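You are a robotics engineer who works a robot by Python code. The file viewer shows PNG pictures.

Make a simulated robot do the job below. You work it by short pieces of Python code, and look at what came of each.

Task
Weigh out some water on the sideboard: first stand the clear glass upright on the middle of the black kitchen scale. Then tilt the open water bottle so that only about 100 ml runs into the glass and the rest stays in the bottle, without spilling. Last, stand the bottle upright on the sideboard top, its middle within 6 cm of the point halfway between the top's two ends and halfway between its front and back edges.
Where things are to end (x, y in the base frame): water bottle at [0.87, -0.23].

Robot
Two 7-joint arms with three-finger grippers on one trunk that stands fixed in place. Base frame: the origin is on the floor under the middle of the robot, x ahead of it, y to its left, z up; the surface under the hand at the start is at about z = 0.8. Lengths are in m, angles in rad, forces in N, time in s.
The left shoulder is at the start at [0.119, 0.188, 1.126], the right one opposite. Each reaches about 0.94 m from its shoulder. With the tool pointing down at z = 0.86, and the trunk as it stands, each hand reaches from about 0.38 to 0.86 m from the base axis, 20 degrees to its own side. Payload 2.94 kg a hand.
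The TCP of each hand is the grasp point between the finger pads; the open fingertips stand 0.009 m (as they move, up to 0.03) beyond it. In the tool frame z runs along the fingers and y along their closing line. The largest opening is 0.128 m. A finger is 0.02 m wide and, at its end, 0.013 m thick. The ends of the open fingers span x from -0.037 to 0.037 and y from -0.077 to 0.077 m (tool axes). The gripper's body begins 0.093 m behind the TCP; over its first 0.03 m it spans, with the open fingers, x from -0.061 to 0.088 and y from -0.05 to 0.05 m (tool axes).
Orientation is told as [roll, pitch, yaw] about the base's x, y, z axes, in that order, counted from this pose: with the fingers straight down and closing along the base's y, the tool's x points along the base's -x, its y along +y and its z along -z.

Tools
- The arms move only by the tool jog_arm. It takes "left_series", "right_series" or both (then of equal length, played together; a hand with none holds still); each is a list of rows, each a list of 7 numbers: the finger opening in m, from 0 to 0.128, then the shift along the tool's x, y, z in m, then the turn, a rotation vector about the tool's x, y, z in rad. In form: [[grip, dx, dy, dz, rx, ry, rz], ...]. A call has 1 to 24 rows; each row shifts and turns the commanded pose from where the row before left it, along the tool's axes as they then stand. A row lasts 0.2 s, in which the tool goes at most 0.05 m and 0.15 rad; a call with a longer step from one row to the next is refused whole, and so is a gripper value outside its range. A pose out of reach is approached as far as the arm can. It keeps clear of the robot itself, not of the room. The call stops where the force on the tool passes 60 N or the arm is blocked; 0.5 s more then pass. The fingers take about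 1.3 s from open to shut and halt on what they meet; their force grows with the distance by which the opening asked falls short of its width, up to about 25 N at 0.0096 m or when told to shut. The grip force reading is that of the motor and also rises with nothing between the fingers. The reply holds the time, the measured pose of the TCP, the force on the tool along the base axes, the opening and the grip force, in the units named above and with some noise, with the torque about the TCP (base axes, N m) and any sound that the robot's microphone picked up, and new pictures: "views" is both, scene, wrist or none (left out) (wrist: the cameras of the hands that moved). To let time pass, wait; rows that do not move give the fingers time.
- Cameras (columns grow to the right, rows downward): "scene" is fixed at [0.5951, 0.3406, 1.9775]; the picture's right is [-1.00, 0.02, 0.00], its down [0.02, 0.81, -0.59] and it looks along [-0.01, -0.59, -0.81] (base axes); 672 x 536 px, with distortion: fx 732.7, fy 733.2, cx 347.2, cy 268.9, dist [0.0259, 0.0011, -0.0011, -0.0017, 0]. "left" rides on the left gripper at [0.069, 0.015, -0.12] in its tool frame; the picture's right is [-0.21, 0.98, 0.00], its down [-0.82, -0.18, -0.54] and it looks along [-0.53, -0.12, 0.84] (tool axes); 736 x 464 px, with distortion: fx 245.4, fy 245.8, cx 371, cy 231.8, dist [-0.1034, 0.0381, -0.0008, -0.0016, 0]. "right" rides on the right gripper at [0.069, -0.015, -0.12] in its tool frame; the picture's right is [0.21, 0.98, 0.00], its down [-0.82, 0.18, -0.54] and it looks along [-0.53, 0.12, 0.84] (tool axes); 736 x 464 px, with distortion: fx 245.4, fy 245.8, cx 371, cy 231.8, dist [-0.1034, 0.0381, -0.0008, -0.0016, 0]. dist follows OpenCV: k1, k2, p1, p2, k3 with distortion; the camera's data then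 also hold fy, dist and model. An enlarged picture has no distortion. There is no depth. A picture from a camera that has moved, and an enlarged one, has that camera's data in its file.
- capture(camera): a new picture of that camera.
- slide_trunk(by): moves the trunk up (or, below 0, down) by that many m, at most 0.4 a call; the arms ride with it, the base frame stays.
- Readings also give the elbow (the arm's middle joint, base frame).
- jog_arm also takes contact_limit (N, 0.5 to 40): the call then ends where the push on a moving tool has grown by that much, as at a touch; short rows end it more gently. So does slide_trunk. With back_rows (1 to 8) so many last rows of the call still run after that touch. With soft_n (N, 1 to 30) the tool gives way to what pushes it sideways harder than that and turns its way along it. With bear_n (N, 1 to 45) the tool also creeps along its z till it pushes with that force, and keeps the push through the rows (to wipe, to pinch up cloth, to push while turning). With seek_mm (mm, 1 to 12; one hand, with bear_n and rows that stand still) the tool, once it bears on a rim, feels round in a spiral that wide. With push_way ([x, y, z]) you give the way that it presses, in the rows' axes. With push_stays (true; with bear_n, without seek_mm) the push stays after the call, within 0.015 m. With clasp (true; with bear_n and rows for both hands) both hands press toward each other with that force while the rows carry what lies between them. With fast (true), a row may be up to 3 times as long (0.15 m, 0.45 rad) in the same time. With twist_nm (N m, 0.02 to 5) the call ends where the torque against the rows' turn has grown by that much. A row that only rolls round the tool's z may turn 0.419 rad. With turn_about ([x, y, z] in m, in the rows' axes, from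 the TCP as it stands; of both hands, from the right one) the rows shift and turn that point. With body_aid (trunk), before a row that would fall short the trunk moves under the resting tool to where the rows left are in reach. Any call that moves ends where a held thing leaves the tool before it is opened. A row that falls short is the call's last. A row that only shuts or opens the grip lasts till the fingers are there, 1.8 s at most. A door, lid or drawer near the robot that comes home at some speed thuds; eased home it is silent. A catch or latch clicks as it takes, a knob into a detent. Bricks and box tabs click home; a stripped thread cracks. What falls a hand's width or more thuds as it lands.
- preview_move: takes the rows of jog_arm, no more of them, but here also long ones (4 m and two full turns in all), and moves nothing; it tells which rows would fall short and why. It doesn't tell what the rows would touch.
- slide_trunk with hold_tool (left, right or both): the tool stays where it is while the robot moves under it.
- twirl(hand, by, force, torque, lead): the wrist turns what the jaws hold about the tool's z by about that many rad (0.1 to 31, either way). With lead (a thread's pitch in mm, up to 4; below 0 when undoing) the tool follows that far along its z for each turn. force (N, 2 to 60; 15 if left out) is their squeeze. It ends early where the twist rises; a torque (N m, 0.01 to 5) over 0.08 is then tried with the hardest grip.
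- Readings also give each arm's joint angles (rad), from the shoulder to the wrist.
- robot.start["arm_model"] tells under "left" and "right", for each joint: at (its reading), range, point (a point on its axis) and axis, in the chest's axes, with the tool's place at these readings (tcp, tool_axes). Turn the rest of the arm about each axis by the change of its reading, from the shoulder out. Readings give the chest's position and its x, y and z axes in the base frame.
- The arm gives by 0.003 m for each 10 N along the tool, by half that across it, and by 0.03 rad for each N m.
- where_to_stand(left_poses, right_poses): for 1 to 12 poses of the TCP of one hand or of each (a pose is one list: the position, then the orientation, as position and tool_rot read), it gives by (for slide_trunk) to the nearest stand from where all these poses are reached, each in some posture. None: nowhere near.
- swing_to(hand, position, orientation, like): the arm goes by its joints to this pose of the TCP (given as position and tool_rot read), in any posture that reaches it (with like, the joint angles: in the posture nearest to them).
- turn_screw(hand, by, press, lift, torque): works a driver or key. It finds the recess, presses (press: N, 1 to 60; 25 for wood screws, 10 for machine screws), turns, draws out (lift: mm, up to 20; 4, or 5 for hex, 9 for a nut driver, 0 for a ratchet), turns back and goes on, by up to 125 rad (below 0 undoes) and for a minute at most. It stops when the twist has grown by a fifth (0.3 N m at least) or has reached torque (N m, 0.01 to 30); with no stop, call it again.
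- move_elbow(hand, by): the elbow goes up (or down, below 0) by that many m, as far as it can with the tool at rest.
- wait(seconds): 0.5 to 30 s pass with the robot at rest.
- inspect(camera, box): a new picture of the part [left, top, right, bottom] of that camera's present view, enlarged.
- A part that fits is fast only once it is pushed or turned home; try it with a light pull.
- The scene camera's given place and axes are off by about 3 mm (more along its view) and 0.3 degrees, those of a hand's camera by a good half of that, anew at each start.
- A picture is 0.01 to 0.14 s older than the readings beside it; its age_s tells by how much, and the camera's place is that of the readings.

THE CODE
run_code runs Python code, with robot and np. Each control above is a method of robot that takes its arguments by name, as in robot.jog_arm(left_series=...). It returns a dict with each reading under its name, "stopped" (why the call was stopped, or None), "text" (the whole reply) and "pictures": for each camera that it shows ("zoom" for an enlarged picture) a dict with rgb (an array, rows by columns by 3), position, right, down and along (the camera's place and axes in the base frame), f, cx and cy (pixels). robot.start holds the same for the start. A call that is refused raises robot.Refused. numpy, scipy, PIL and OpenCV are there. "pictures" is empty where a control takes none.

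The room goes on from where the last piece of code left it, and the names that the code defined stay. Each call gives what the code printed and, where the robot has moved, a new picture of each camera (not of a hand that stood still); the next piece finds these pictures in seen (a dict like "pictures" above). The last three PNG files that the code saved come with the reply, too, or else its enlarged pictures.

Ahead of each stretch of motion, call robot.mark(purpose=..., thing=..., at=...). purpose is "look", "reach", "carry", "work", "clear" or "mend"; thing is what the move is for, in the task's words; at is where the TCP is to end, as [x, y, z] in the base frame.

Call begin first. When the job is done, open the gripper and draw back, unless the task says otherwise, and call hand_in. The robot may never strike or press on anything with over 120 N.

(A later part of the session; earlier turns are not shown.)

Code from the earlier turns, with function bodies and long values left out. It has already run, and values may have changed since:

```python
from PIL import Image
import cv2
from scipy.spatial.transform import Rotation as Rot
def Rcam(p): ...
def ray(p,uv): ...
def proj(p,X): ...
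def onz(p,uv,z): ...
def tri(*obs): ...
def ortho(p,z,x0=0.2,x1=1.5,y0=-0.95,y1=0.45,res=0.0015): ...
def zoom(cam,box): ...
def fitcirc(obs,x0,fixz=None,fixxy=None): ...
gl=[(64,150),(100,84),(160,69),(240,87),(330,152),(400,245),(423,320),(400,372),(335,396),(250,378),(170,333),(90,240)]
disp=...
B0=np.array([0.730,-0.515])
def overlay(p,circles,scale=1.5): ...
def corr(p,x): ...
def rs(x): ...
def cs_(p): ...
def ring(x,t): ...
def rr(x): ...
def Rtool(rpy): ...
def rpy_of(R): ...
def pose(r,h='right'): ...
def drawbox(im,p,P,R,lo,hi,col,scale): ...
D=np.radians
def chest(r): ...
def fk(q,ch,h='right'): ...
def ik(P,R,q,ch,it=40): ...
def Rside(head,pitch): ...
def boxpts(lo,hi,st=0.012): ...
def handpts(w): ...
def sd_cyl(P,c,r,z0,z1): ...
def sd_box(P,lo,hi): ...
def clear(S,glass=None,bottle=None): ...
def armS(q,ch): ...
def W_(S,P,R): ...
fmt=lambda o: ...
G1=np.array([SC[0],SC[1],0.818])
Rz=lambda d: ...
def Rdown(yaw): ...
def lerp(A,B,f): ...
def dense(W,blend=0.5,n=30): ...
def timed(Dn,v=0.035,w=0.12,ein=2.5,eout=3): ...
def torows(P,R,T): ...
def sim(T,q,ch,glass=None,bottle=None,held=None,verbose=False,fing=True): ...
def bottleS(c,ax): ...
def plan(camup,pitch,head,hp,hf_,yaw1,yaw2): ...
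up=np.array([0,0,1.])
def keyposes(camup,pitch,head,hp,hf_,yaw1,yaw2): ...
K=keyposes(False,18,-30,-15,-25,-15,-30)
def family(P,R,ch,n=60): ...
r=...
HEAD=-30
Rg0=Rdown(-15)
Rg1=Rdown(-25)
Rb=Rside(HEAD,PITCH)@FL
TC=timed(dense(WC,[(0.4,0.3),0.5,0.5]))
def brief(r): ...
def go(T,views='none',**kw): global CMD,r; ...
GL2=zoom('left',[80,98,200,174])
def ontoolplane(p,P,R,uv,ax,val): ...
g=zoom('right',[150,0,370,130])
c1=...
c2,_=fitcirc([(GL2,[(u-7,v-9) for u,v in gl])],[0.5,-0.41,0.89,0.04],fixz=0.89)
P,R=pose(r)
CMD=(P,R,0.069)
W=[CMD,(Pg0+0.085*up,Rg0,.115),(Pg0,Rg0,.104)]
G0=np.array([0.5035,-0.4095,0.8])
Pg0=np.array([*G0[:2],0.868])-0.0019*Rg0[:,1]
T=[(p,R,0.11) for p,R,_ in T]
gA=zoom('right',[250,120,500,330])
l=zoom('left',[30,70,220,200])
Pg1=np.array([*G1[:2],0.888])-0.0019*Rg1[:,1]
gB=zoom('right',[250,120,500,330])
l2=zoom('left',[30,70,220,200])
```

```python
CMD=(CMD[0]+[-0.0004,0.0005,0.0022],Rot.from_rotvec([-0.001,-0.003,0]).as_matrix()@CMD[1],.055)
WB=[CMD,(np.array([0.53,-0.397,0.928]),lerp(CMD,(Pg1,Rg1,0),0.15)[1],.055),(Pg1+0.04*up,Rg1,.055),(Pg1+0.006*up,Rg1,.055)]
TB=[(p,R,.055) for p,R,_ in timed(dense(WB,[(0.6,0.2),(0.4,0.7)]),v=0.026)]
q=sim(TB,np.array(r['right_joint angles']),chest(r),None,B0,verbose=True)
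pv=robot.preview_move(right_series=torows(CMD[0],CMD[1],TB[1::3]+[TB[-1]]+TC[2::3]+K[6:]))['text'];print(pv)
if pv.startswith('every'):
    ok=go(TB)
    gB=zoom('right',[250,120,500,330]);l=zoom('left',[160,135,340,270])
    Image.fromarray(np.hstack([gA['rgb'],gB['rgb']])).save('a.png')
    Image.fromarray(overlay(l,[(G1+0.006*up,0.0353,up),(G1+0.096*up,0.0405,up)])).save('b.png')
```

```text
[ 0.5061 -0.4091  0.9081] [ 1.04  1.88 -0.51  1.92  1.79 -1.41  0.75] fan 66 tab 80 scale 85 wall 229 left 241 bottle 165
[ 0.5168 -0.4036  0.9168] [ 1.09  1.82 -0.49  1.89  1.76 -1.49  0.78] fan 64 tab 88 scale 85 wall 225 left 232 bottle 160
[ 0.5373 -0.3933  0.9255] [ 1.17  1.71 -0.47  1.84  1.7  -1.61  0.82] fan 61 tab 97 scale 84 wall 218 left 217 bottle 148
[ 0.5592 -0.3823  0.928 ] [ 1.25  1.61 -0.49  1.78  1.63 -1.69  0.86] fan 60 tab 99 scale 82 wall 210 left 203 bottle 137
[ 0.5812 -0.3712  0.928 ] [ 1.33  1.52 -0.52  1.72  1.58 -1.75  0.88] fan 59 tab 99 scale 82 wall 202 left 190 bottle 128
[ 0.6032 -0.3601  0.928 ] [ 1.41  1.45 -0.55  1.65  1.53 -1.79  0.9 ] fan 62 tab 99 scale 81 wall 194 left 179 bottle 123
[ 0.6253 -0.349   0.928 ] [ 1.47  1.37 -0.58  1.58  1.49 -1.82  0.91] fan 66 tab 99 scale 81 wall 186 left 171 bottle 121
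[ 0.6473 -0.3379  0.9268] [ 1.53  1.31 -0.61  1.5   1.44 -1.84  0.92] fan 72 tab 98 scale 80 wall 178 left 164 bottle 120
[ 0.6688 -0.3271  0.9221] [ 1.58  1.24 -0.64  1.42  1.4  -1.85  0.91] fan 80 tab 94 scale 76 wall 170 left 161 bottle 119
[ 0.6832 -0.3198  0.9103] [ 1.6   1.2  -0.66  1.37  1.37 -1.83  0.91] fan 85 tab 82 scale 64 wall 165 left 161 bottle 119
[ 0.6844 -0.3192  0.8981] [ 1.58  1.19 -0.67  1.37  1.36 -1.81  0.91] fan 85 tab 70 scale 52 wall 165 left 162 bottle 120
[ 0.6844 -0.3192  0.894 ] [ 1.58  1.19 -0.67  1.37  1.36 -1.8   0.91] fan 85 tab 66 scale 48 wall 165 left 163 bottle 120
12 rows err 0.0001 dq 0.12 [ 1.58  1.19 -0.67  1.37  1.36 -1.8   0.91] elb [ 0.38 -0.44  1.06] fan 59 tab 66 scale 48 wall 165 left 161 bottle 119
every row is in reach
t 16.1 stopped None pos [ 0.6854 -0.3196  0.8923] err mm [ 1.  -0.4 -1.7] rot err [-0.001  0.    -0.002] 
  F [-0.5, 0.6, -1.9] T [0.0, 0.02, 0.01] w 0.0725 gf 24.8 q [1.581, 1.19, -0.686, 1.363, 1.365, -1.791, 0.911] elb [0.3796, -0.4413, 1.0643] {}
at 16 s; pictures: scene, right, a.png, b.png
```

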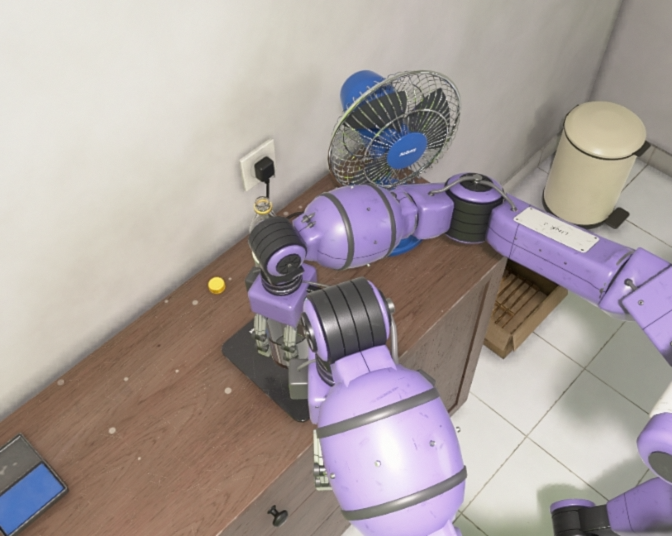

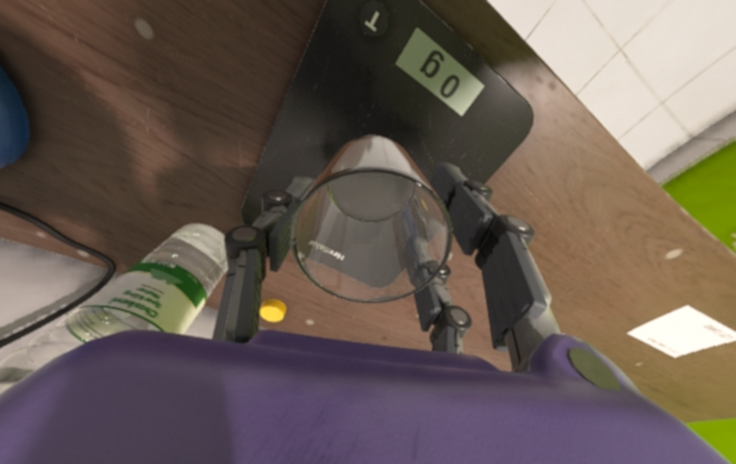

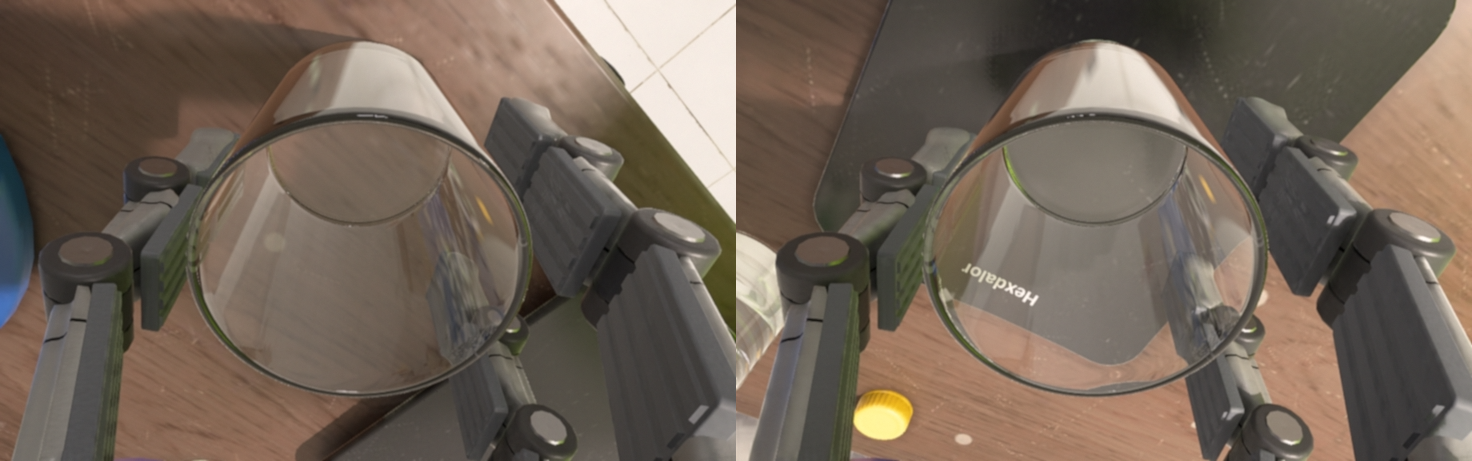

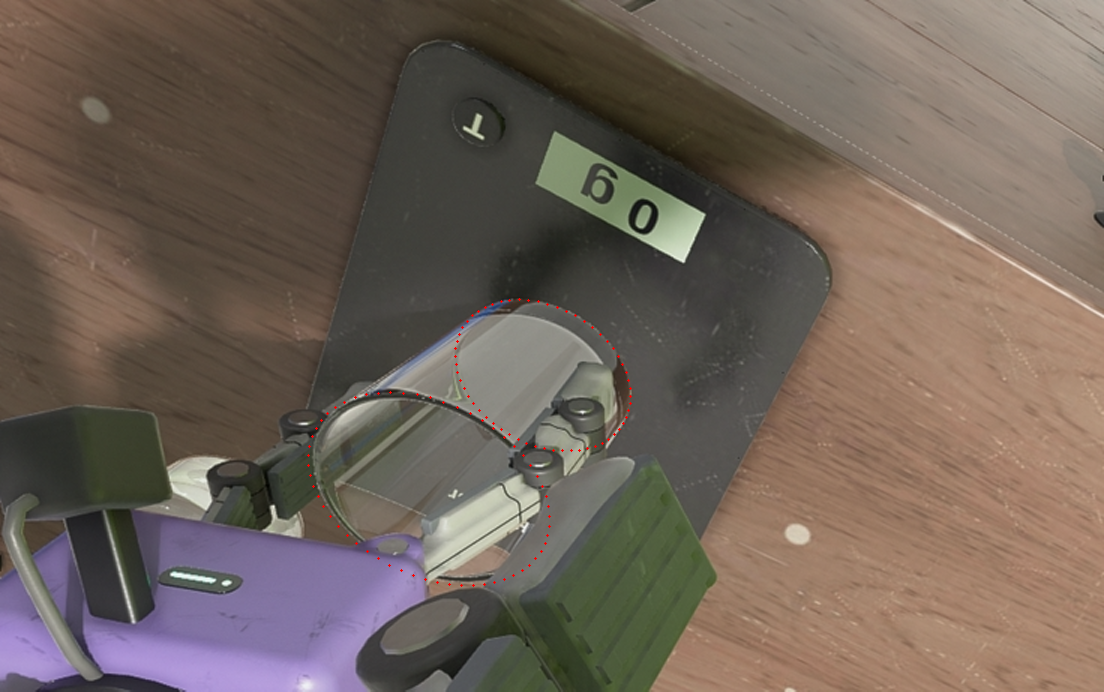

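```python
Pn,Rn=pose(r)
im=overlay(zoom('left',[100,170,260,300]),[]);lz=zoom('left',[100,170,260,300]);drawbox(im,lz,Pn,Rn,[0.056,-0.036,-0.147],[0.089,0.006,-0.112],(255,0,0),1.5);Image.fromarray(im).save('a.png')
T=[(CMD[0]-d*up,CMD[1],.055) for d in (0.002,0.0035,0.005,0.006,0.007)]
ok=go(T,contact_limit=2.5)
l=zoom('left',[160,135,340,270]);Image.fromarray(l['rgb']).save('b.png')
```

```text
t 17.7 stopped stopped in row 5 (right hand): the force on the tool changed by as much as was asked; the commanded pose now lies on the row's line, as far along as the tool got pos [ 0.6848 -0.3195  0.8867] err mm [ 0.4 -0.3 -0.3] rot err [ 0.001 -0.    -0.002] 
  F [0.8, 0.1, -3.3] T [-0.02, 0.01, 0.02] w 0.0725 gf 24.4 q [1.574, 1.187, -0.688, 1.36, 1.36, -1.782, 0.908] elb [0.3766, -0.4394, 1.0621] {}
t: 17.7
left_position: [0.5902, -0.0298, 1.1477]
left_tool_rot: [0.0, -0.001, 0.002]
left_ft_force: [0.0, 0.0, -0.7]
left_wrist_torque: [-0.02, 0.03, 0.0]
left_gripper_width: 0.1279
left_grasp_force: 0.1
left_joint angles: [2.365, 0.763, -1.019, 1.379, -1.354, 2.009, -1.906]
left_elbow: [0.4608, 0.2444, 1.2366]
right_position: [0.6848, -0.3195, 0.8867]
right_tool_rot: [0.001, 0.0, -0.438]
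right_ft_force: [0.8, 0.1, -3.3]
right_wrist_torque: [-0.02, 0.01, 0.02]
right_gripper_width: 0.0725
right_grasp_force: 24.4
right_joint angles: [1.574, 1.187, -0.688, 1.36, 1.36, -1.782, 0.908]
right_elbow: [0.3766, -0.4394, 1.0621]
right joints allow a turn about the tool's z of: [2.094, -3.142]
trunk travel left (down, up): [-0.321, 0.226]
chest position: [0.0697, 0.0006, 1.118]
chest axes: [[0.8335, 0.0, -0.5526], [0.0, 1.0, 0.0001], [0.5526, -0.0001, 0.8335]]
stopped in row 5 (right hand): the force on the tool changed by as much as was asked; the commanded pose now lies on the row's line, as far along as the tool got
at 18 s; pictures: scene, right, a.png, b.png
```

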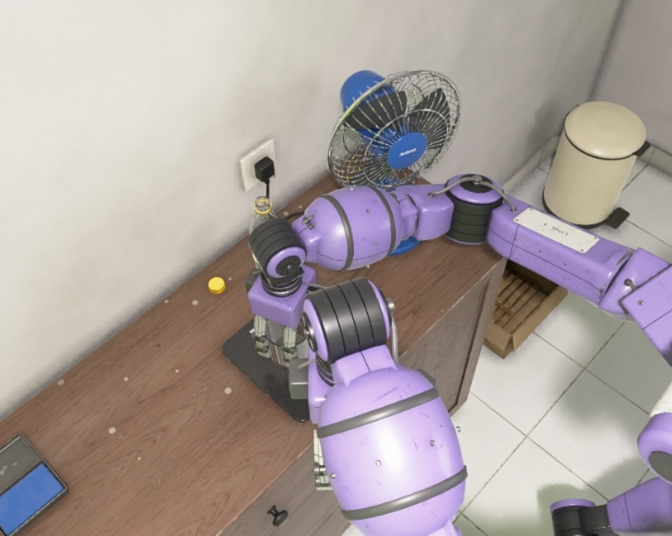

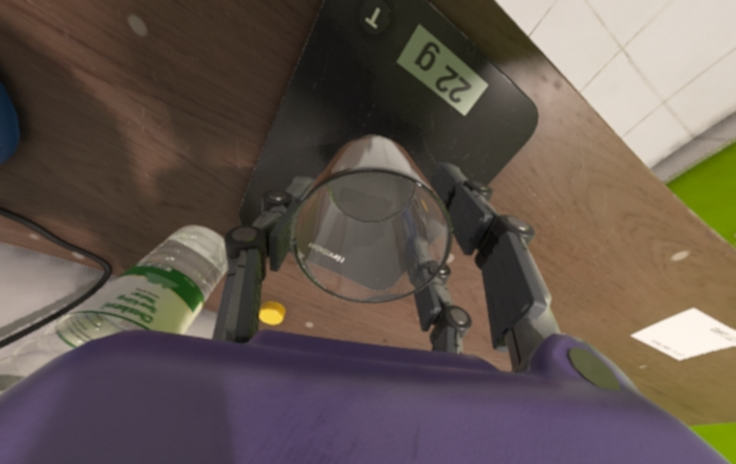

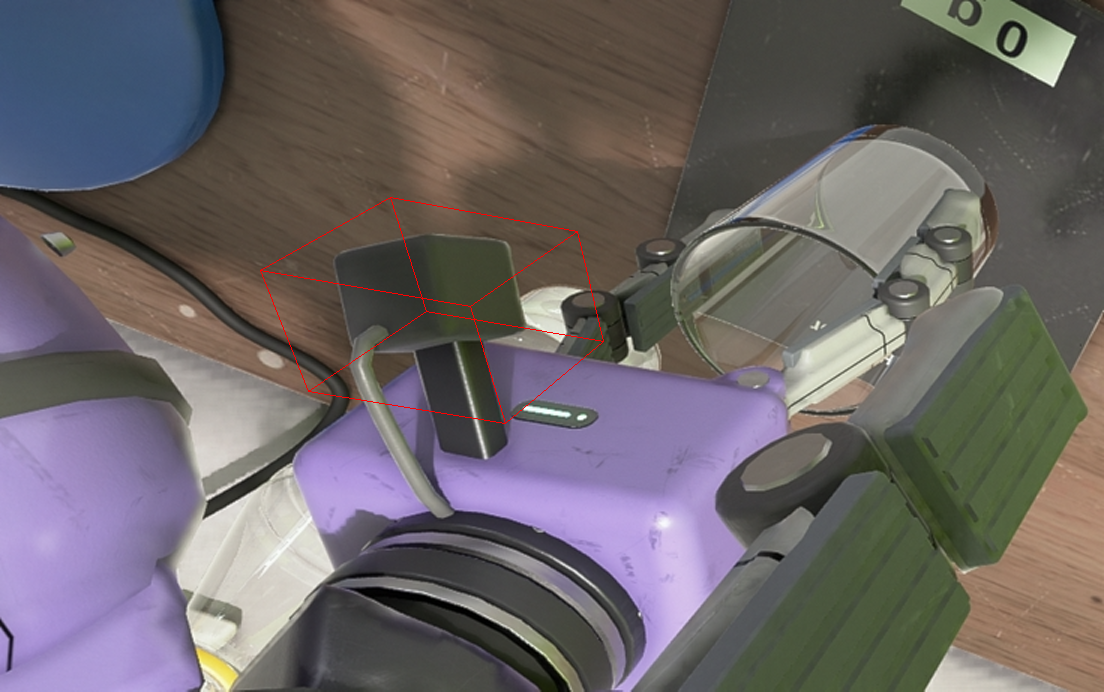

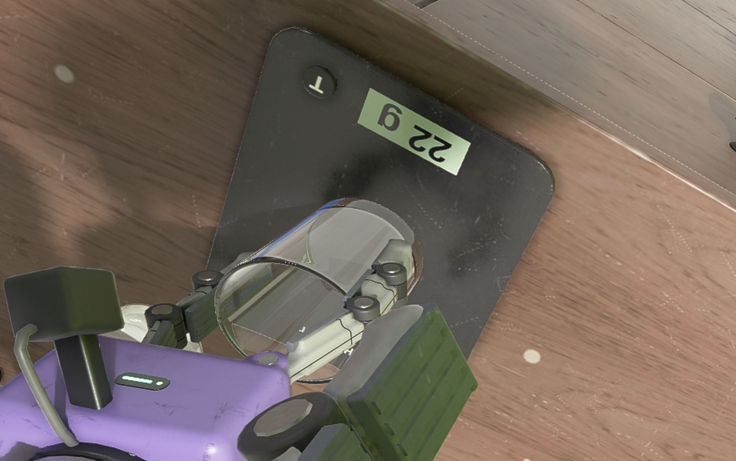

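```python
CMD=(np.array([0.6846,-0.3194,0.8875]),Rg1,.055)
Pb=np.array([*B0,0.888])-0.003*Rb[:,2]
pre=(Pb-0.085*Rb[:,2]+0.01*up,Rb,.108)
S_=(CMD[0],Rg1,.108)
mid=(np.array([0.638,-0.44,0.975]),lerp(S_,pre,0.72)[1],.108)
WC=[S_,(np.array([0.6846,-0.3194,0.972]),lerp(S_,pre,0.04)[1],.108),mid,pre,(Pb,Rb,.108)]
TC=[(p,R,.108) for p,R,_ in timed(dense(WC,[(0.33,0.3),0.5,0.5]))]
q=sim(TC,np.array(r['right_joint angles']),chest(r),G1,B0,verbose=True)
print(robot.preview_move(right_series=torows(CMD[0],CMD[1],TC))['text'])
```

```text
[ 0.6846 -0.3194  0.8941] [ 1.58  1.19 -0.68  1.37  1.36 -1.79  0.91] fan 85 tab 77 scale 59 wall 165 left 163 glass 15 bottle 103
[ 0.6846 -0.3194  0.9137] [ 1.6   1.2  -0.68  1.38  1.37 -1.81  0.92] fan 86 tab 96 scale 78 wall 166 left 157 glass 15 bottle 103
[ 0.6846 -0.3195  0.9465] [ 1.65  1.22 -0.67  1.39  1.37 -1.86  0.93] fan 88 tab 128 scale 110 wall 168 left 152 glass 28 bottle 107
[ 0.68   -0.3314  0.9673] [ 1.64  1.28 -0.65  1.49  1.35 -1.83  0.97] fan 85 tab 145 scale 127 wall 173 left 146 glass 39 bottle 106
[ 0.6742 -0.3464  0.9722] [ 1.58  1.36 -0.62  1.61  1.3  -1.76  1.01] fan 79 tab 147 scale 129 wall 179 left 142 glass 39 bottle 98
[ 0.6682 -0.3618  0.9731] [ 1.51  1.43 -0.6   1.72  1.25 -1.68  1.05] fan 77 tab 144 scale 126 wall 177 left 142 glass 36 bottle 89
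[ 0.6623 -0.3772  0.9734] [ 1.43  1.51 -0.58  1.83  1.19 -1.58  1.11] fan 80 tab 142 scale 124 wall 170 left 146 glass 34 bottle 83
[ 0.6565 -0.3925  0.9735] [ 1.34  1.59 -0.56  1.92  1.11 -1.48  1.17] fan 84 tab 139 scale 121 wall 163 left 154 glass 31 bottle 78
[ 0.6516 -0.4075  0.9725] [ 1.25  1.67 -0.56  2.    1.02 -1.37  1.26] fan 70 tab 136 scale 118 wall 156 left 166 glass 28 bottle 75
[ 0.6476 -0.422   0.97  ] [ 1.16  1.74 -0.56  2.06  0.89 -1.27  1.37] fan 57 tab 132 scale 114 wall 149 left 180 glass 25 bottle 72
[ 0.6452 -0.4358  0.9654] [ 1.08  1.8  -0.58  2.11  0.73 -1.19  1.5 ] fan 47 tab 126 scale 108 wall 141 left 197 glass 27 bottle 70
[ 0.645  -0.4487  0.9575] [ 1.01  1.82 -0.6   2.14  0.53 -1.15  1.65] fan 41 tab 117 scale 99 wall 132 left 222 glass 28 bottle 67
[ 0.6496 -0.4598  0.9433] [ 0.95  1.78 -0.64  2.13  0.31 -1.16  1.77] fan 40 tab 103 scale 85 wall 121 left 239 glass 20 bottle 61
[ 0.6645 -0.4747  0.9235] [ 0.91  1.7  -0.67  2.06  0.09 -1.16  1.84] fan 51 tab 74 scale 65 wall 101 left 261 glass 24 bottle 46
[ 0.6881 -0.4908  0.9075] [ 0.92  1.62 -0.68  1.95  0.   -1.11  1.84] fan 63 tab 52 scale 49 wall 73 left 278 glass 40 bottle 28
[ 0.71   -0.5034  0.8971] [ 0.95  1.56 -0.7   1.85 -0.01 -1.05  1.8 ] fan 63 tab 42 scale 43 wall 48 left 288 glass 53 bottle 21
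[ 0.7231 -0.511   0.8909] [ 0.97  1.53 -0.7   1.79 -0.02 -1.02  1.78] fan 56 tab 36 scale 38 wall 34 left 295 glass 61 bottle 21
[ 0.7275 -0.5136  0.8888] [ 0.98  1.52 -0.71  1.77 -0.02 -1.    1.78] fan 54 tab 34 scale 37 wall 29 left 298 glass 64 bottle 21
18 rows err 0.0001 dq 0.22 [ 0.98  1.52 -0.71  1.77 -0.02 -1.    1.78] elb [ 0.24 -0.53  1.06] fan 40 tab 34 scale 37 wall 29 left 142 glass 15 bottle 21
every row is in reach
at 18 s; pictures: scene
```

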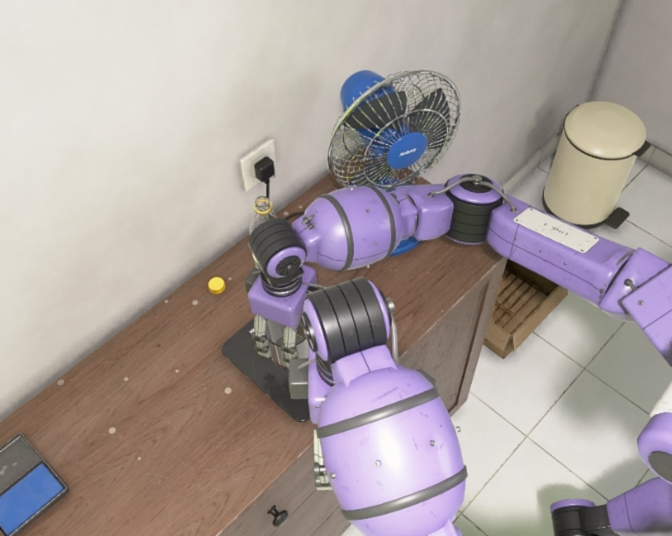

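```python
mid=(np.array([0.638,-0.445,0.975]),lerp(S_,pre,0.72)[1],.105)
WC=[S_,(np.array([0.6846,-0.3194,0.972]),lerp(S_,pre,0.04)[1],.108),mid,pre,(Pb,Rb,.108)]
TC=[(p,R,.105) for p,R,_ in timed(dense(WC,[(0.33,0.3),0.5,0.5]),v=0.03)]
q=sim(TC,np.array(r['right_joint angles']),chest(r),G1,B0)
robot.mark(purpose='clear',thing='clear glass',at=CMD[0].tolist())
ok=go([(CMD[0],CMD[1],.105)])
if ok and r['right_gripper_width']>0.1:
    robot.mark(purpose='reach',thing='water bottle',at=Pb.tolist())
    ok=go(TC)
l=zoom('left',[160,135,340,270]);Image.fromarray(overlay(l,[(G1,0.0353,up),(G1+0.09*up,0.0405,up)])).save('a.png')
g=zoom('right',[200,60,560,380]);cs=[([*B0,0.8+h],rr_,[0,0,1]) for h,rr_ in[(0.003,.031),(0.0646,.033),(0.09,.0325),(0.11,.033)]]
Image.fromarray(overlay(g,cs)).save('b.png')
```

```text
18 rows err 0.0002 dq 0.24 [ 0.98  1.52 -0.7   1.77 -0.02 -1.    1.78] elb [ 0.24 -0.53  1.06] fan 38 tab 34 scale 37 wall 28 left 143 glass 13 bottle 20
t 18.4 stopped None pos [ 0.6837 -0.3192  0.8886] err mm [-0.9  0.2  1.1] rot err [ 0.001 -0.    -0.002] 
  F [-0.2, -0.1, 0.7] T [-0.01, 0.0, -0.01] w 0.1049 gf 0.1 q [1.573, 1.189, -0.686, 1.363, 1.361, -1.782, 0.909] elb [0.3745, -0.4444, 1.0622] {}
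t 22.3 stopped None pos [ 0.7285 -0.513   0.8883] err mm [ 1.   0.6 -0.5] rot err [-0.    -0.     0.001] 
  F [-0.6, -0.2, -0.4] T [0.0, -0.01, -0.03] w 0.1049 gf 0.1 q [0.888, 1.463, -0.567, 1.763, -0.031, -1.004, 1.698] elb [0.233, -0.5331, 1.0442] {}
at 22 s; pictures: scene, right, a.png, b.png
```

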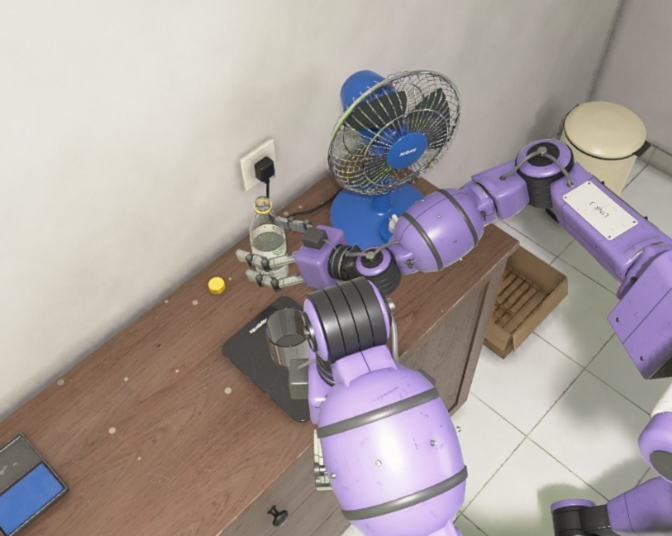

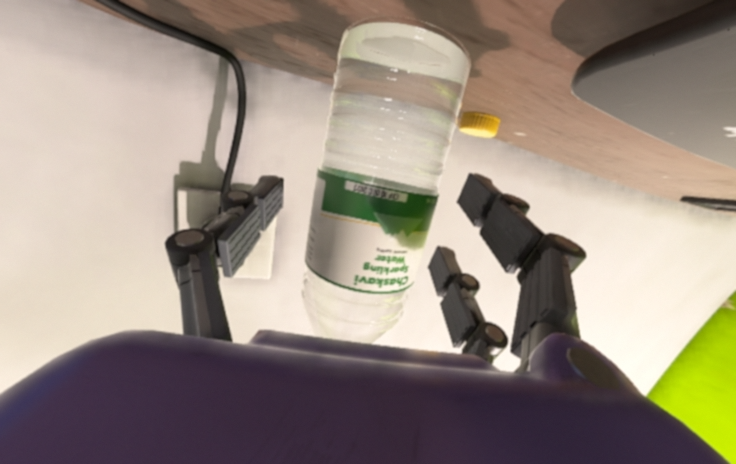

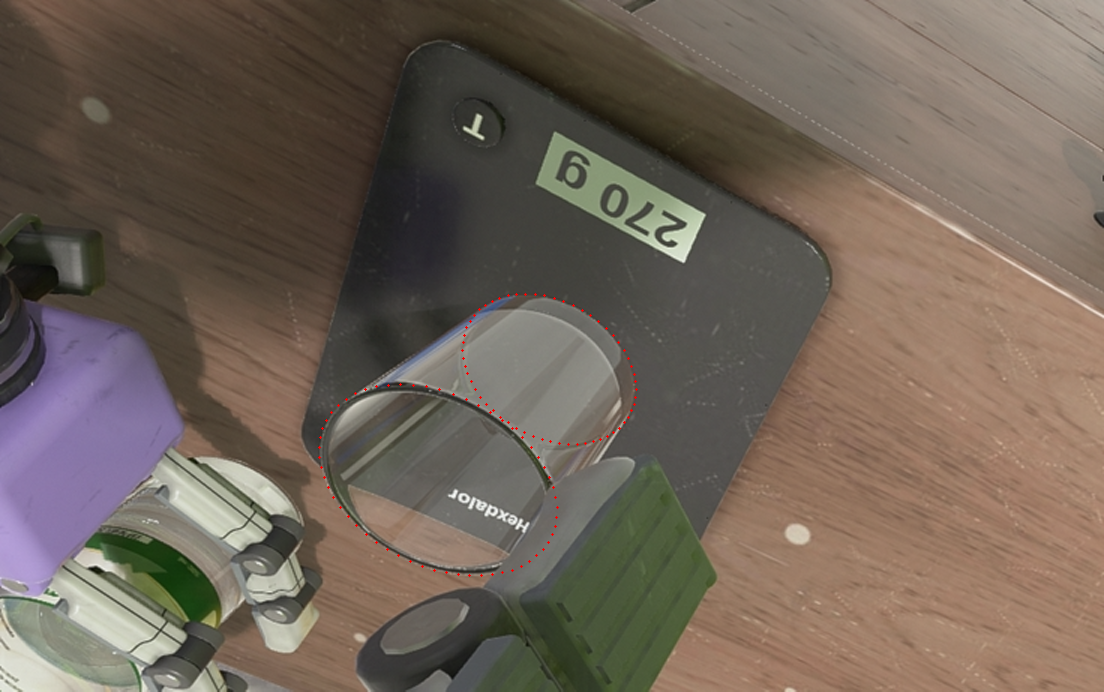

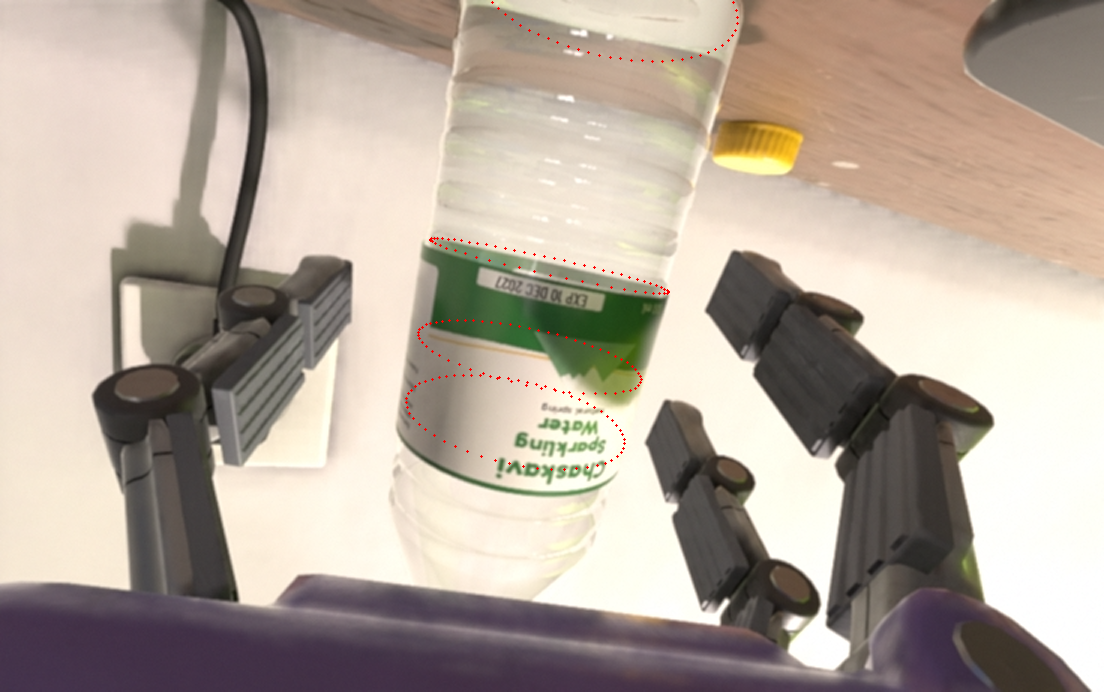

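```python
def Vret(th,ri=0.0315,H=0.211,sh=0.135,rm=0.011,extra=0):
    z=np.linspace(0.003,H,600);rr_=np.interp(z,[0,0.006,sh,H-0.02,H],[ri-0.004,ri,ri,rm,rm])
    t=D(th);lev=H*np.cos(t)-rm*np.sin(t)+extra
    d=np.clip((lev-z*np.cos(t))/max(np.sin(t),1e-6)/rr_,-1,1)
    return float((rr_**2*(np.arccos(-d)+d*np.sqrt(1-d*d))).sum()*(z[1]-z[0])*1e6)
print('full',Vret(0),'fill',Vret(0,extra=0.091-0.211))
print([(t,round(Vret(t))) for t in range(64,96,1)])
import glob,os,time
print([f for f in glob.glob('/usr/share/fonts/**/*',recursive=True) if f.endswith(('ttf','otf'))][:20])
DC=np.array([d[0] for d in disp]);DC[:,2]=0.818
def display_img():
    p=zoom('left',[200,133,322,210])
    uv=proj(p,DC[[2,3,0,1]]).astype(np.float32)
    M=cv2.getPerspectiveTransform(uv,np.float32([[20,10],[260,10],[260,106],[20,106]]))
    return cv2.warpPerspective(np.ascontiguousarray(p['rgb']),M,(280,116),flags=cv2.INTER_CUBIC)
t0=time.time();d270=display_img();print(time.time()-t0)
Image.fromarray(d270).save('a.png')
sb=cs_(zoom('scene',[215,180,335,300]));Image.fromarray(overlay(sb,[([*B0,1.0103],0.013,up),([*B0,0.8905],0.031,up),([*B0,0.91],0.033,up)])).save('b.png')
```

```text
full 504.57531400342543 fill 274.2925881264711
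[(64, 487), (65, 484), (66, 481), (67, 477), (68, 474), (69, 469), (70, 464), (71, 459), (72, 453), (73, 446), (74, 438), (75, 428), (76, 418), (77, 405), (78, 391), (79, 374), (80, 354), (81, 334), (82, 313), (83, 291), (84, 268), (85, 246), (86, 223), (87, 200), (88, 178), (89, 156), (90, 134), (91, 113), (92, 93), (93, 75), (94, 57), (95, 42)]
[]
1.1496238708496094
at 22 s; pictures: a.png, b.png
```

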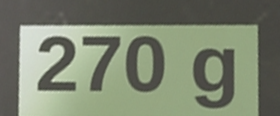

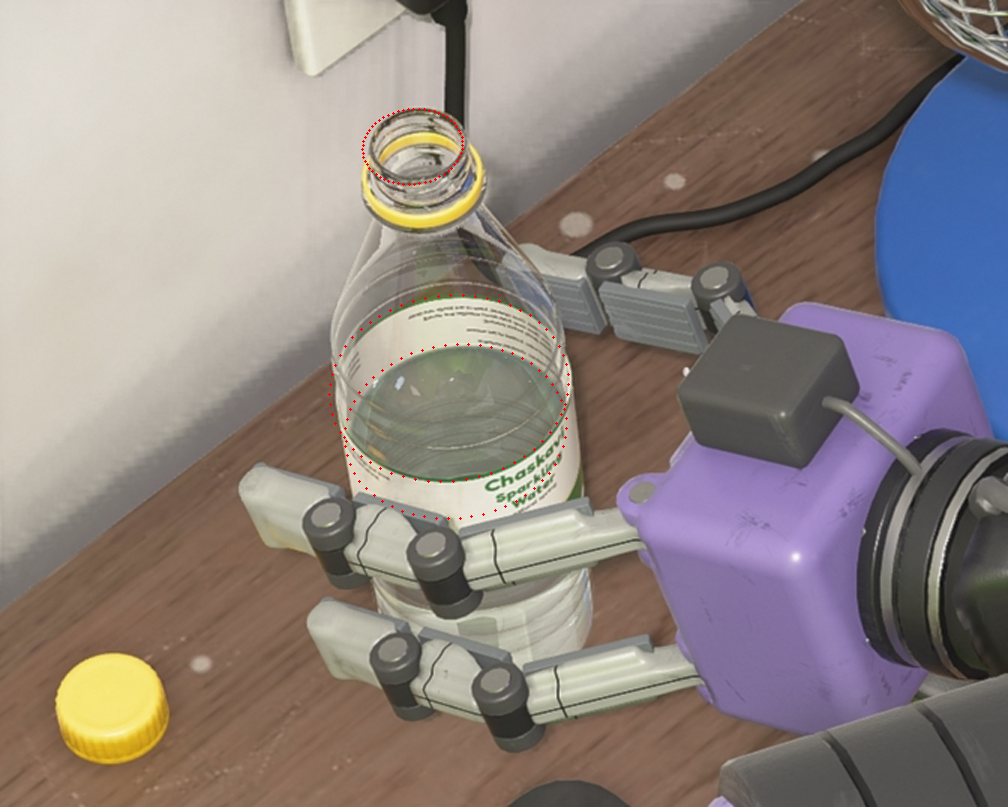

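```python
ok=go([(Pb,Rb,.053)])
Pg,Rg=pose(r);gA=zoom('right',[220,0,540,360])
robot.mark(purpose='carry',thing='water bottle',at=(Pb+0.035*up).tolist())
ok=go([(p,R,.053) for p,R,_ in timed(dense([CMD,(Pb+0.035*up+np.array([-0.004,0.004,0]),Rb,.053)]),v=0.015,ein=2,eout=1)])
gB=zoom('right',[220,0,540,360]);Image.fromarray(np.hstack([gA['rgb'],gB['rgb']])).save('a.png')
cb=Rg.T@(np.array([*B0,0.8])-Pg);cb[1]=0;ab=Rg.T@up;print(cb,ab)
def bcirc(r):
    P,R=pose(r);return [(P+R@(cb+h*ab),rr_,R@ab) for h,rr_ in[(0.003,.031),(0.113,.033),(0.2103,0.013)]]
Image.fromarray(overlay(zoom('left',[60,215,220,335]),bcirc(r))).save('b.png')
Image.fromarray(overlay(cs_(zoom('scene',[215,165,335,285])),bcirc(r))).save('c.png')
```

```text
t 24.1 stopped None pos [ 0.7284 -0.5134  0.8888] err mm [ 0.9  0.2 -0. ] rot err [ 0.003  0.003 -0.001] 
  F [0.2, 0.3, 2.3] T [0.02, 0.02, 0.03] w 0.0592 gf 14.6 q [0.89, 1.464, -0.565, 1.761, -0.023, -1.0, 1.695] elb [0.2331, -0.532, 1.0463] {}
t 25.3 stopped None pos [ 0.723  -0.5098  0.9234] err mm [-0.5 -0.2 -0.4] rot err [0.003 0.005 0.001] 
  F [-0.5, -0.6, -3.1] T [0.0, 0.0, -0.01] w 0.0592 gf 14.7 q [0.916, 1.543, -0.557, 1.822, 0.063, -1.03, 1.676] elb [0.2311, -0.5369, 1.0695] {}
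[0.0847 0.     0.0269] [-0.9603  0.0011 -0.279 ]
at 25 s; pictures: scene, right, a.png, b.png, c.png
```

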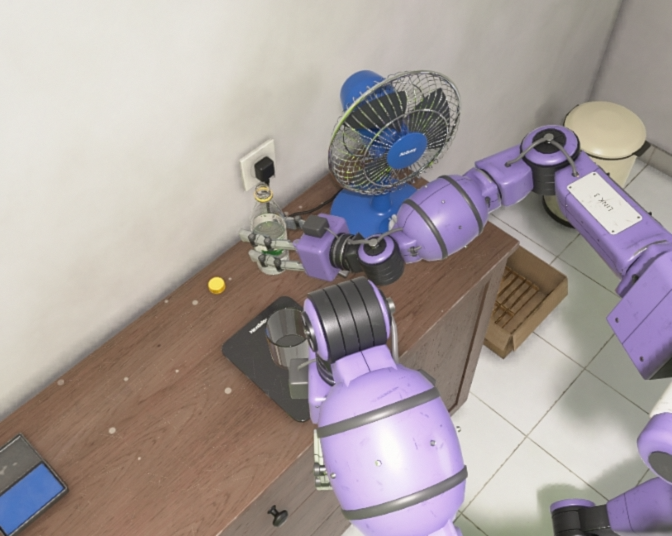

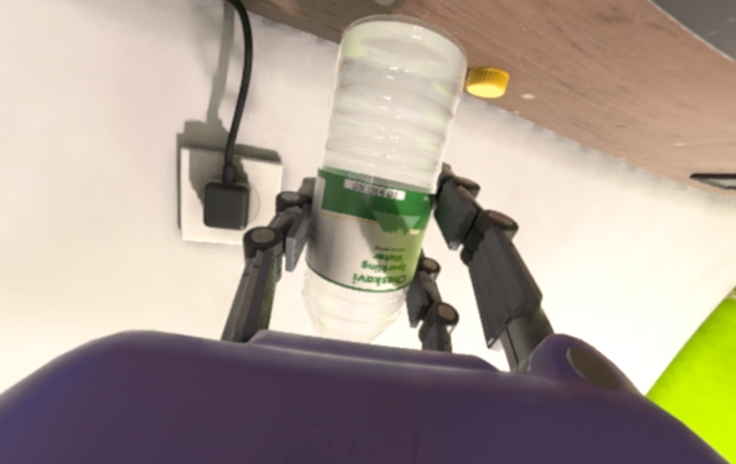

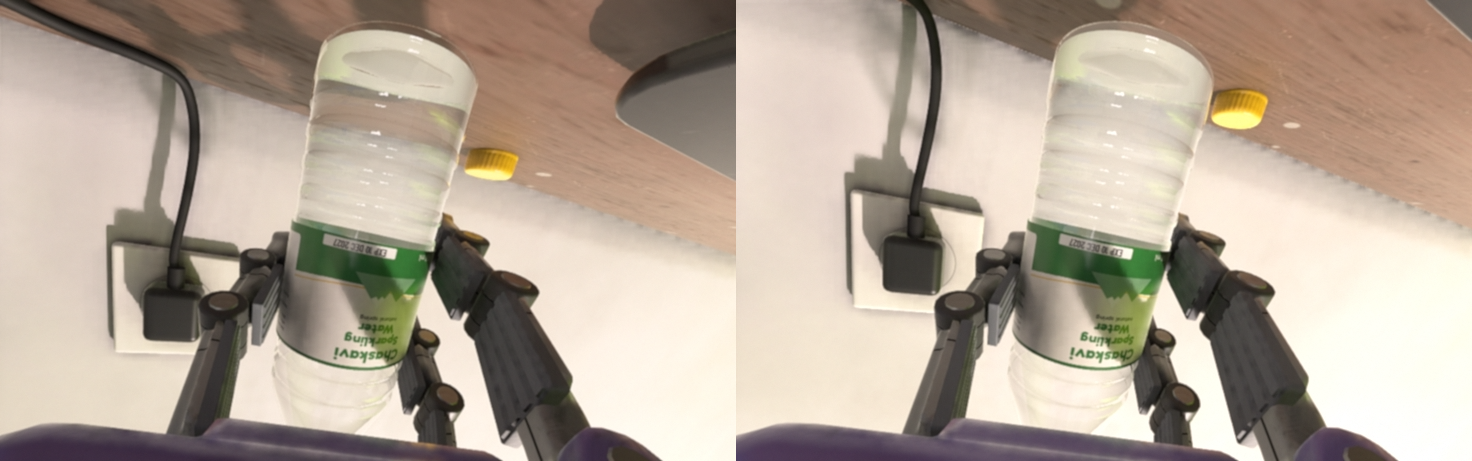

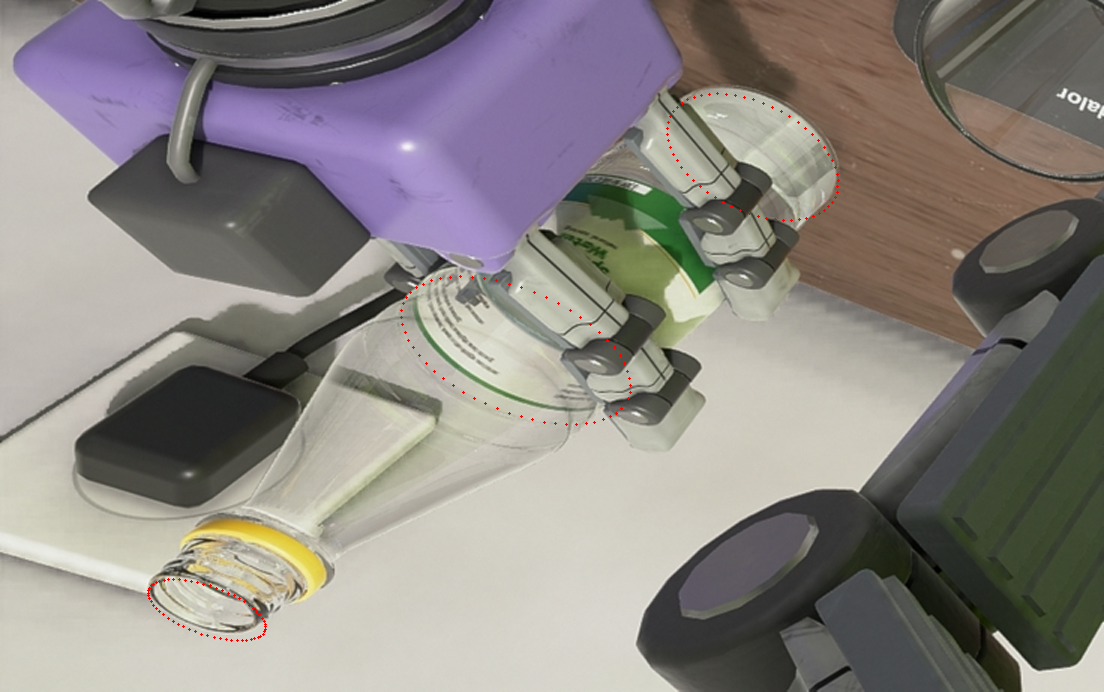

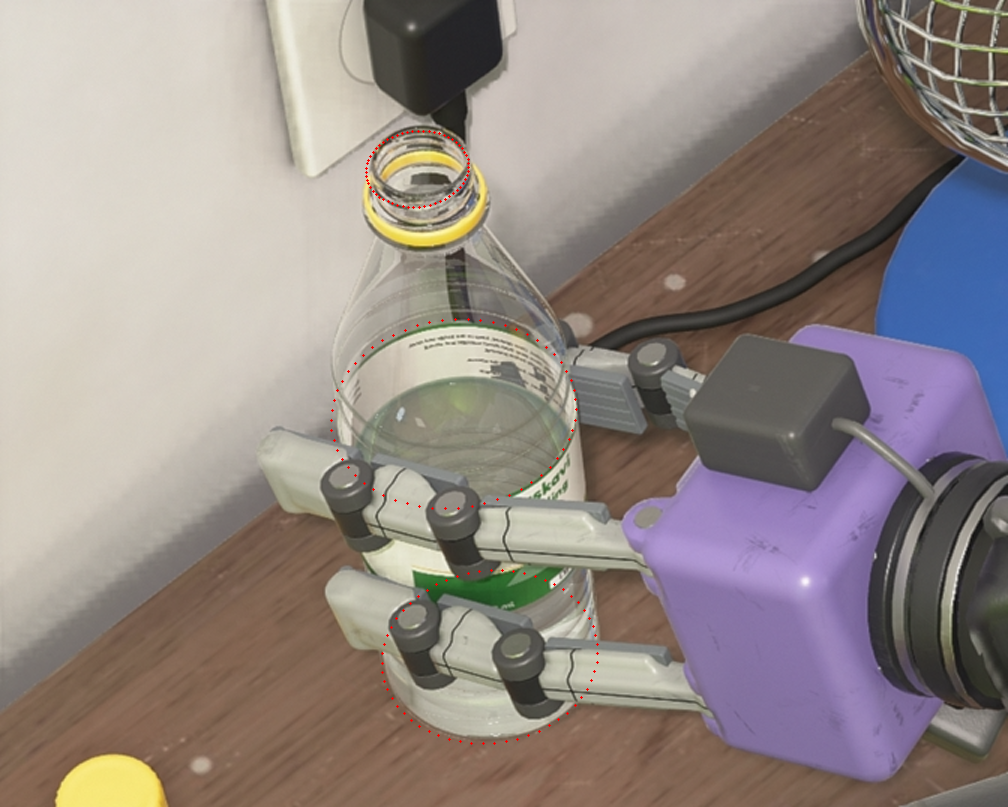

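```python
GW=0.050
RIM=np.array([0.6855,-0.3185,0.9075])
def Rtilt(h,t): return Rz(h)@Rot.from_euler('x',-t,degrees=True).as_matrix()
def lippose(t,off,hgt,h):
    A=Rtilt(h,t);R=A@Rz(-HEAD)@Rb
    lip=RIM+off*(Rz(h)@[0,1,0])+hgt*up
    return (lip-0.011*A[:,1]-R@(cb+0.2103*ab),R,GW)
def standpose(xy,zb,h,t=0):
    R=Rtilt(h,t)@Rz(-HEAD)@Rb;return (np.array([*xy,zb])-R@cb,R,GW)
e1=np.array([0,1.,0]);e2=np.cross(ab,e1);th=np.linspace(0,2*np.pi,24,endpoint=False)
hs=np.r_[np.arange(0,0.19,0.006),0.192,0.196,0.203,0.2103]
HELD=np.vstack([np.c_[cb+h*ab+np.interp(h,[0,.135,.188,.192,.197,.2,.211],[.0325,.0325,.0145,.017,.016,.014,.013])*(np.outer(np.cos(th),e1)+np.outer(np.sin(th),e2)),np.zeros(24)] for h in hs])
HP=-15
def pour(t): return lippose(t,np.interp(t,[55,72,80,95],[-0.024,-0.013,-0.011,-0.011]),np.interp(t,[55,72,80,86,95],[0.075,0.038,0.026,0.021,0.02]),HP)
CMD=(CMD[0],CMD[1],GW)
WP=[CMD,(np.array([0.70,-0.485,0.948]),Rtilt(-26,12)@Rz(-HEAD)@Rb,GW),pour(55),pour(72),pour(79)]
TP=[(p,R,GW) for p,R,_ in timed(dense(WP),v=0.02,w=0.085,ein=2,eout=5)]
q=sim(TP,np.array(r['right_joint angles']),chest(r),G1,None,HELD,verbose=True)
q=sim([pour(t) for t in (82,86,90,94)],q,chest(r),G1,None,HELD,verbose=True)
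print(robot.preview_move(right_series=torows(CMD[0],CMD[1],TP[::2]+[pour(t) for t in (82,86,90,94)]))['text'])
```

```text
[ 0.7214 -0.5073  0.926 ] [ 0.91  1.55 -0.56  1.83  0.06 -1.04  1.67] fan 58 tab 36 scale 31 wall 34 left 275 glass 64
[ 0.7149 -0.5006  0.9327] [ 0.92  1.58 -0.57  1.87  0.07 -1.06  1.62] fan 63 tab 41 scale 31 wall 43 left 269 glass 62
[ 0.7069 -0.4924  0.9395] [ 0.92  1.61 -0.59  1.92  0.07 -1.09  1.57] fan 68 tab 46 scale 34 wall 52 left 261 glass 61
[ 0.7003 -0.4862  0.9416] [ 0.93  1.62 -0.6   1.95  0.06 -1.11  1.51] fan 69 tab 47 scale 35 wall 59 left 257 glass 59
[ 0.6943 -0.4808  0.9416] [ 0.93  1.63 -0.62  1.98  0.04 -1.14  1.46] fan 70 tab 47 scale 37 wall 64 left 255 glass 58
[ 0.6886 -0.4758  0.9405] [ 0.93  1.64 -0.64  2.    0.02 -1.16  1.41] fan 72 tab 46 scale 39 wall 68 left 254 glass 58
[ 0.6832 -0.4711  0.9387] [ 0.94  1.64 -0.66  2.03 -0.   -1.18  1.35] fan 74 tab 44 scale 43 wall 73 left 254 glass 55
[ 0.6779 -0.4666  0.9364] [ 0.94  1.64 -0.68  2.05 -0.03 -1.2   1.29] fan 74 tab 43 scale 46 wall 77 left 255 glass 48
[ 0.6727 -0.4623  0.9337] [ 0.94  1.64 -0.71  2.07 -0.06 -1.22  1.24] fan 71 tab 42 scale 51 wall 80 left 257 glass 41
[ 0.6677 -0.4582  0.9311] [ 0.94  1.64 -0.73  2.08 -0.09 -1.24  1.18] fan 68 tab 42 scale 55 wall 84 left 259 glass 35
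[ 0.663  -0.4543  0.9286] [ 0.94  1.64 -0.75  2.1  -0.11 -1.26  1.12] fan 65 tab 42 scale 52 wall 87 left 261 glass 31
[ 0.6586 -0.4508  0.9262] [ 0.94  1.64 -0.77  2.11 -0.14 -1.28  1.06] fan 64 tab 43 scale 51 wall 90 left 263 glass 28
[ 0.6548 -0.4478  0.9239] [ 0.95  1.64 -0.79  2.12 -0.17 -1.3   0.99] fan 63 tab 45 scale 50 wall 93 left 266 glass 27
[ 0.6517 -0.4455  0.922 ] [ 0.95  1.63 -0.81  2.13 -0.2  -1.32  0.93] fan 62 tab 47 scale 50 wall 95 left 268 glass 28
[ 0.65   -0.4445  0.9205] [ 0.96  1.62 -0.83  2.13 -0.22 -1.34  0.86] fan 62 tab 51 scale 51 wall 95 left 271 glass 28
[ 0.6498 -0.445   0.9197] [ 0.97  1.61 -0.85  2.12 -0.25 -1.36  0.79] fan 61 tab 55 scale 53 wall 93 left 273 glass 23
[ 0.6497 -0.4455  0.9196] [ 0.98  1.6  -0.86  2.12 -0.27 -1.38  0.73] fan 60 tab 56 scale 55 wall 92 left 275 glass 19
[ 0.6496 -0.4458  0.9204] [ 0.98  1.6  -0.88  2.11 -0.29 -1.4   0.68] fan 60 tab 57 scale 53 wall 92 left 276 glass 16
[ 0.6495 -0.446   0.9217] [ 0.99  1.6  -0.89  2.11 -0.3  -1.4   0.64] fan 61 tab 59 scale 53 wall 91 left 276 glass 14
[ 0.6495 -0.4462  0.9226] [ 0.99  1.59 -0.89  2.11 -0.31 -1.41  0.62] fan 61 tab 60 scale 53 wall 91 left 276 glass 13
[ 0.6495 -0.4462  0.9228] [ 0.99  1.59 -0.89  2.11 -0.31 -1.41  0.62] fan 61 tab 61 scale 53 wall 91 left 277 glass 13
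21 rows err 0.0002 dq 0.07 [ 0.99  1.59 -0.89  2.11 -0.31 -1.41  0.62] elb [ 0.23 -0.54  1.09] fan 58 tab 36 scale 31 wall 34 left 254 glass 13
[ 0.6494 -0.4464  0.926 ] [ 1.    1.59 -0.9   2.11 -0.32 -1.42  0.57] fan 58 tab 65 scale 54 wall 90 left 276 glass 12
[ 0.6494 -0.4465  0.9312] [ 1.01  1.6  -0.91  2.11 -0.34 -1.43  0.51] fan 52 tab 71 scale 57 wall 90 left 276 glass 12
[ 0.6495 -0.446   0.9393] [ 1.02  1.6  -0.92  2.12 -0.35 -1.44  0.44] fan 45 tab 81 scale 63 wall 90 left 273 glass 13
[ 0.6498 -0.445   0.9473] [ 1.04  1.61 -0.93  2.13 -0.36 -1.45  0.38] fan 40 tab 87 scale 69 wall 91 left 270 glass 14
4 rows err 0.0002 dq 0.07 [ 1.04  1.61 -0.93  2.13 -0.36 -1.45  0.38] elb [ 0.23 -0.54  1.09] fan 40 tab 65 scale 54 wall 90 left 270 glass 12
every row is in reach
at 25 s; pictures: scene
```

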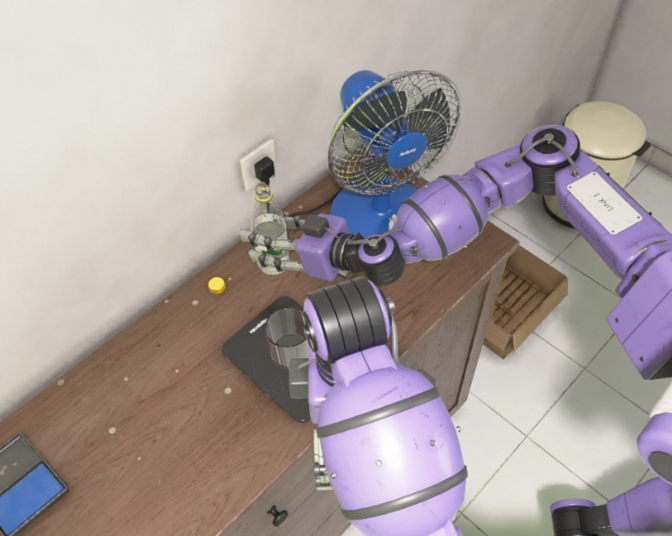

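```python
WP[-1]=pour(77)
TP=[(p,R,GW) for p,R,_ in timed(dense(WP),v=0.02,w=0.085,ein=2,eout=6)]
robot.mark(purpose='work',thing='water bottle',at=pour(88)[0].tolist())
ok=go(TP)
def look():
    a=zoom('left',[150,150,310,275]);b=cs_(zoom('scene',[235,245,355,365]))
    Image.fromarray(overlay(a,bcirc(r)[2:]+[(RIM,0.0405,up)],1.3)).save('a.png');Image.fromarray(overlay(b,bcirc(r)[2:]+[(RIM,0.0405,up)],1.3)).save('b.png')
look()
gB=zoom('right',[220,0,540,360]);Image.fromarray(np.hstack([gA['rgb'],gB['rgb']])).save('c.png')
def tilt(r): return float(np.degrees(np.arccos((pose(r)[1]@ab)[2])))
print(tilt(r))
```

```text
t 29.7 stopped None pos [ 0.6496 -0.4466  0.9209] err mm [ 0.1 -0.4 -0.7] rot err [0.004 0.005 0.001] 
  F [-0.7, 1.2, -2.6] T [0.0, 0.01, 0.01] w 0.0587 gf 22.5 q [0.972, 1.592, -0.864, 2.114, -0.298, -1.4, 0.639] elb [0.2297, -0.5384, 1.0843] {}
76.90698596882994
at 30 s; pictures: scene, right, a.png, b.png, c.png
```

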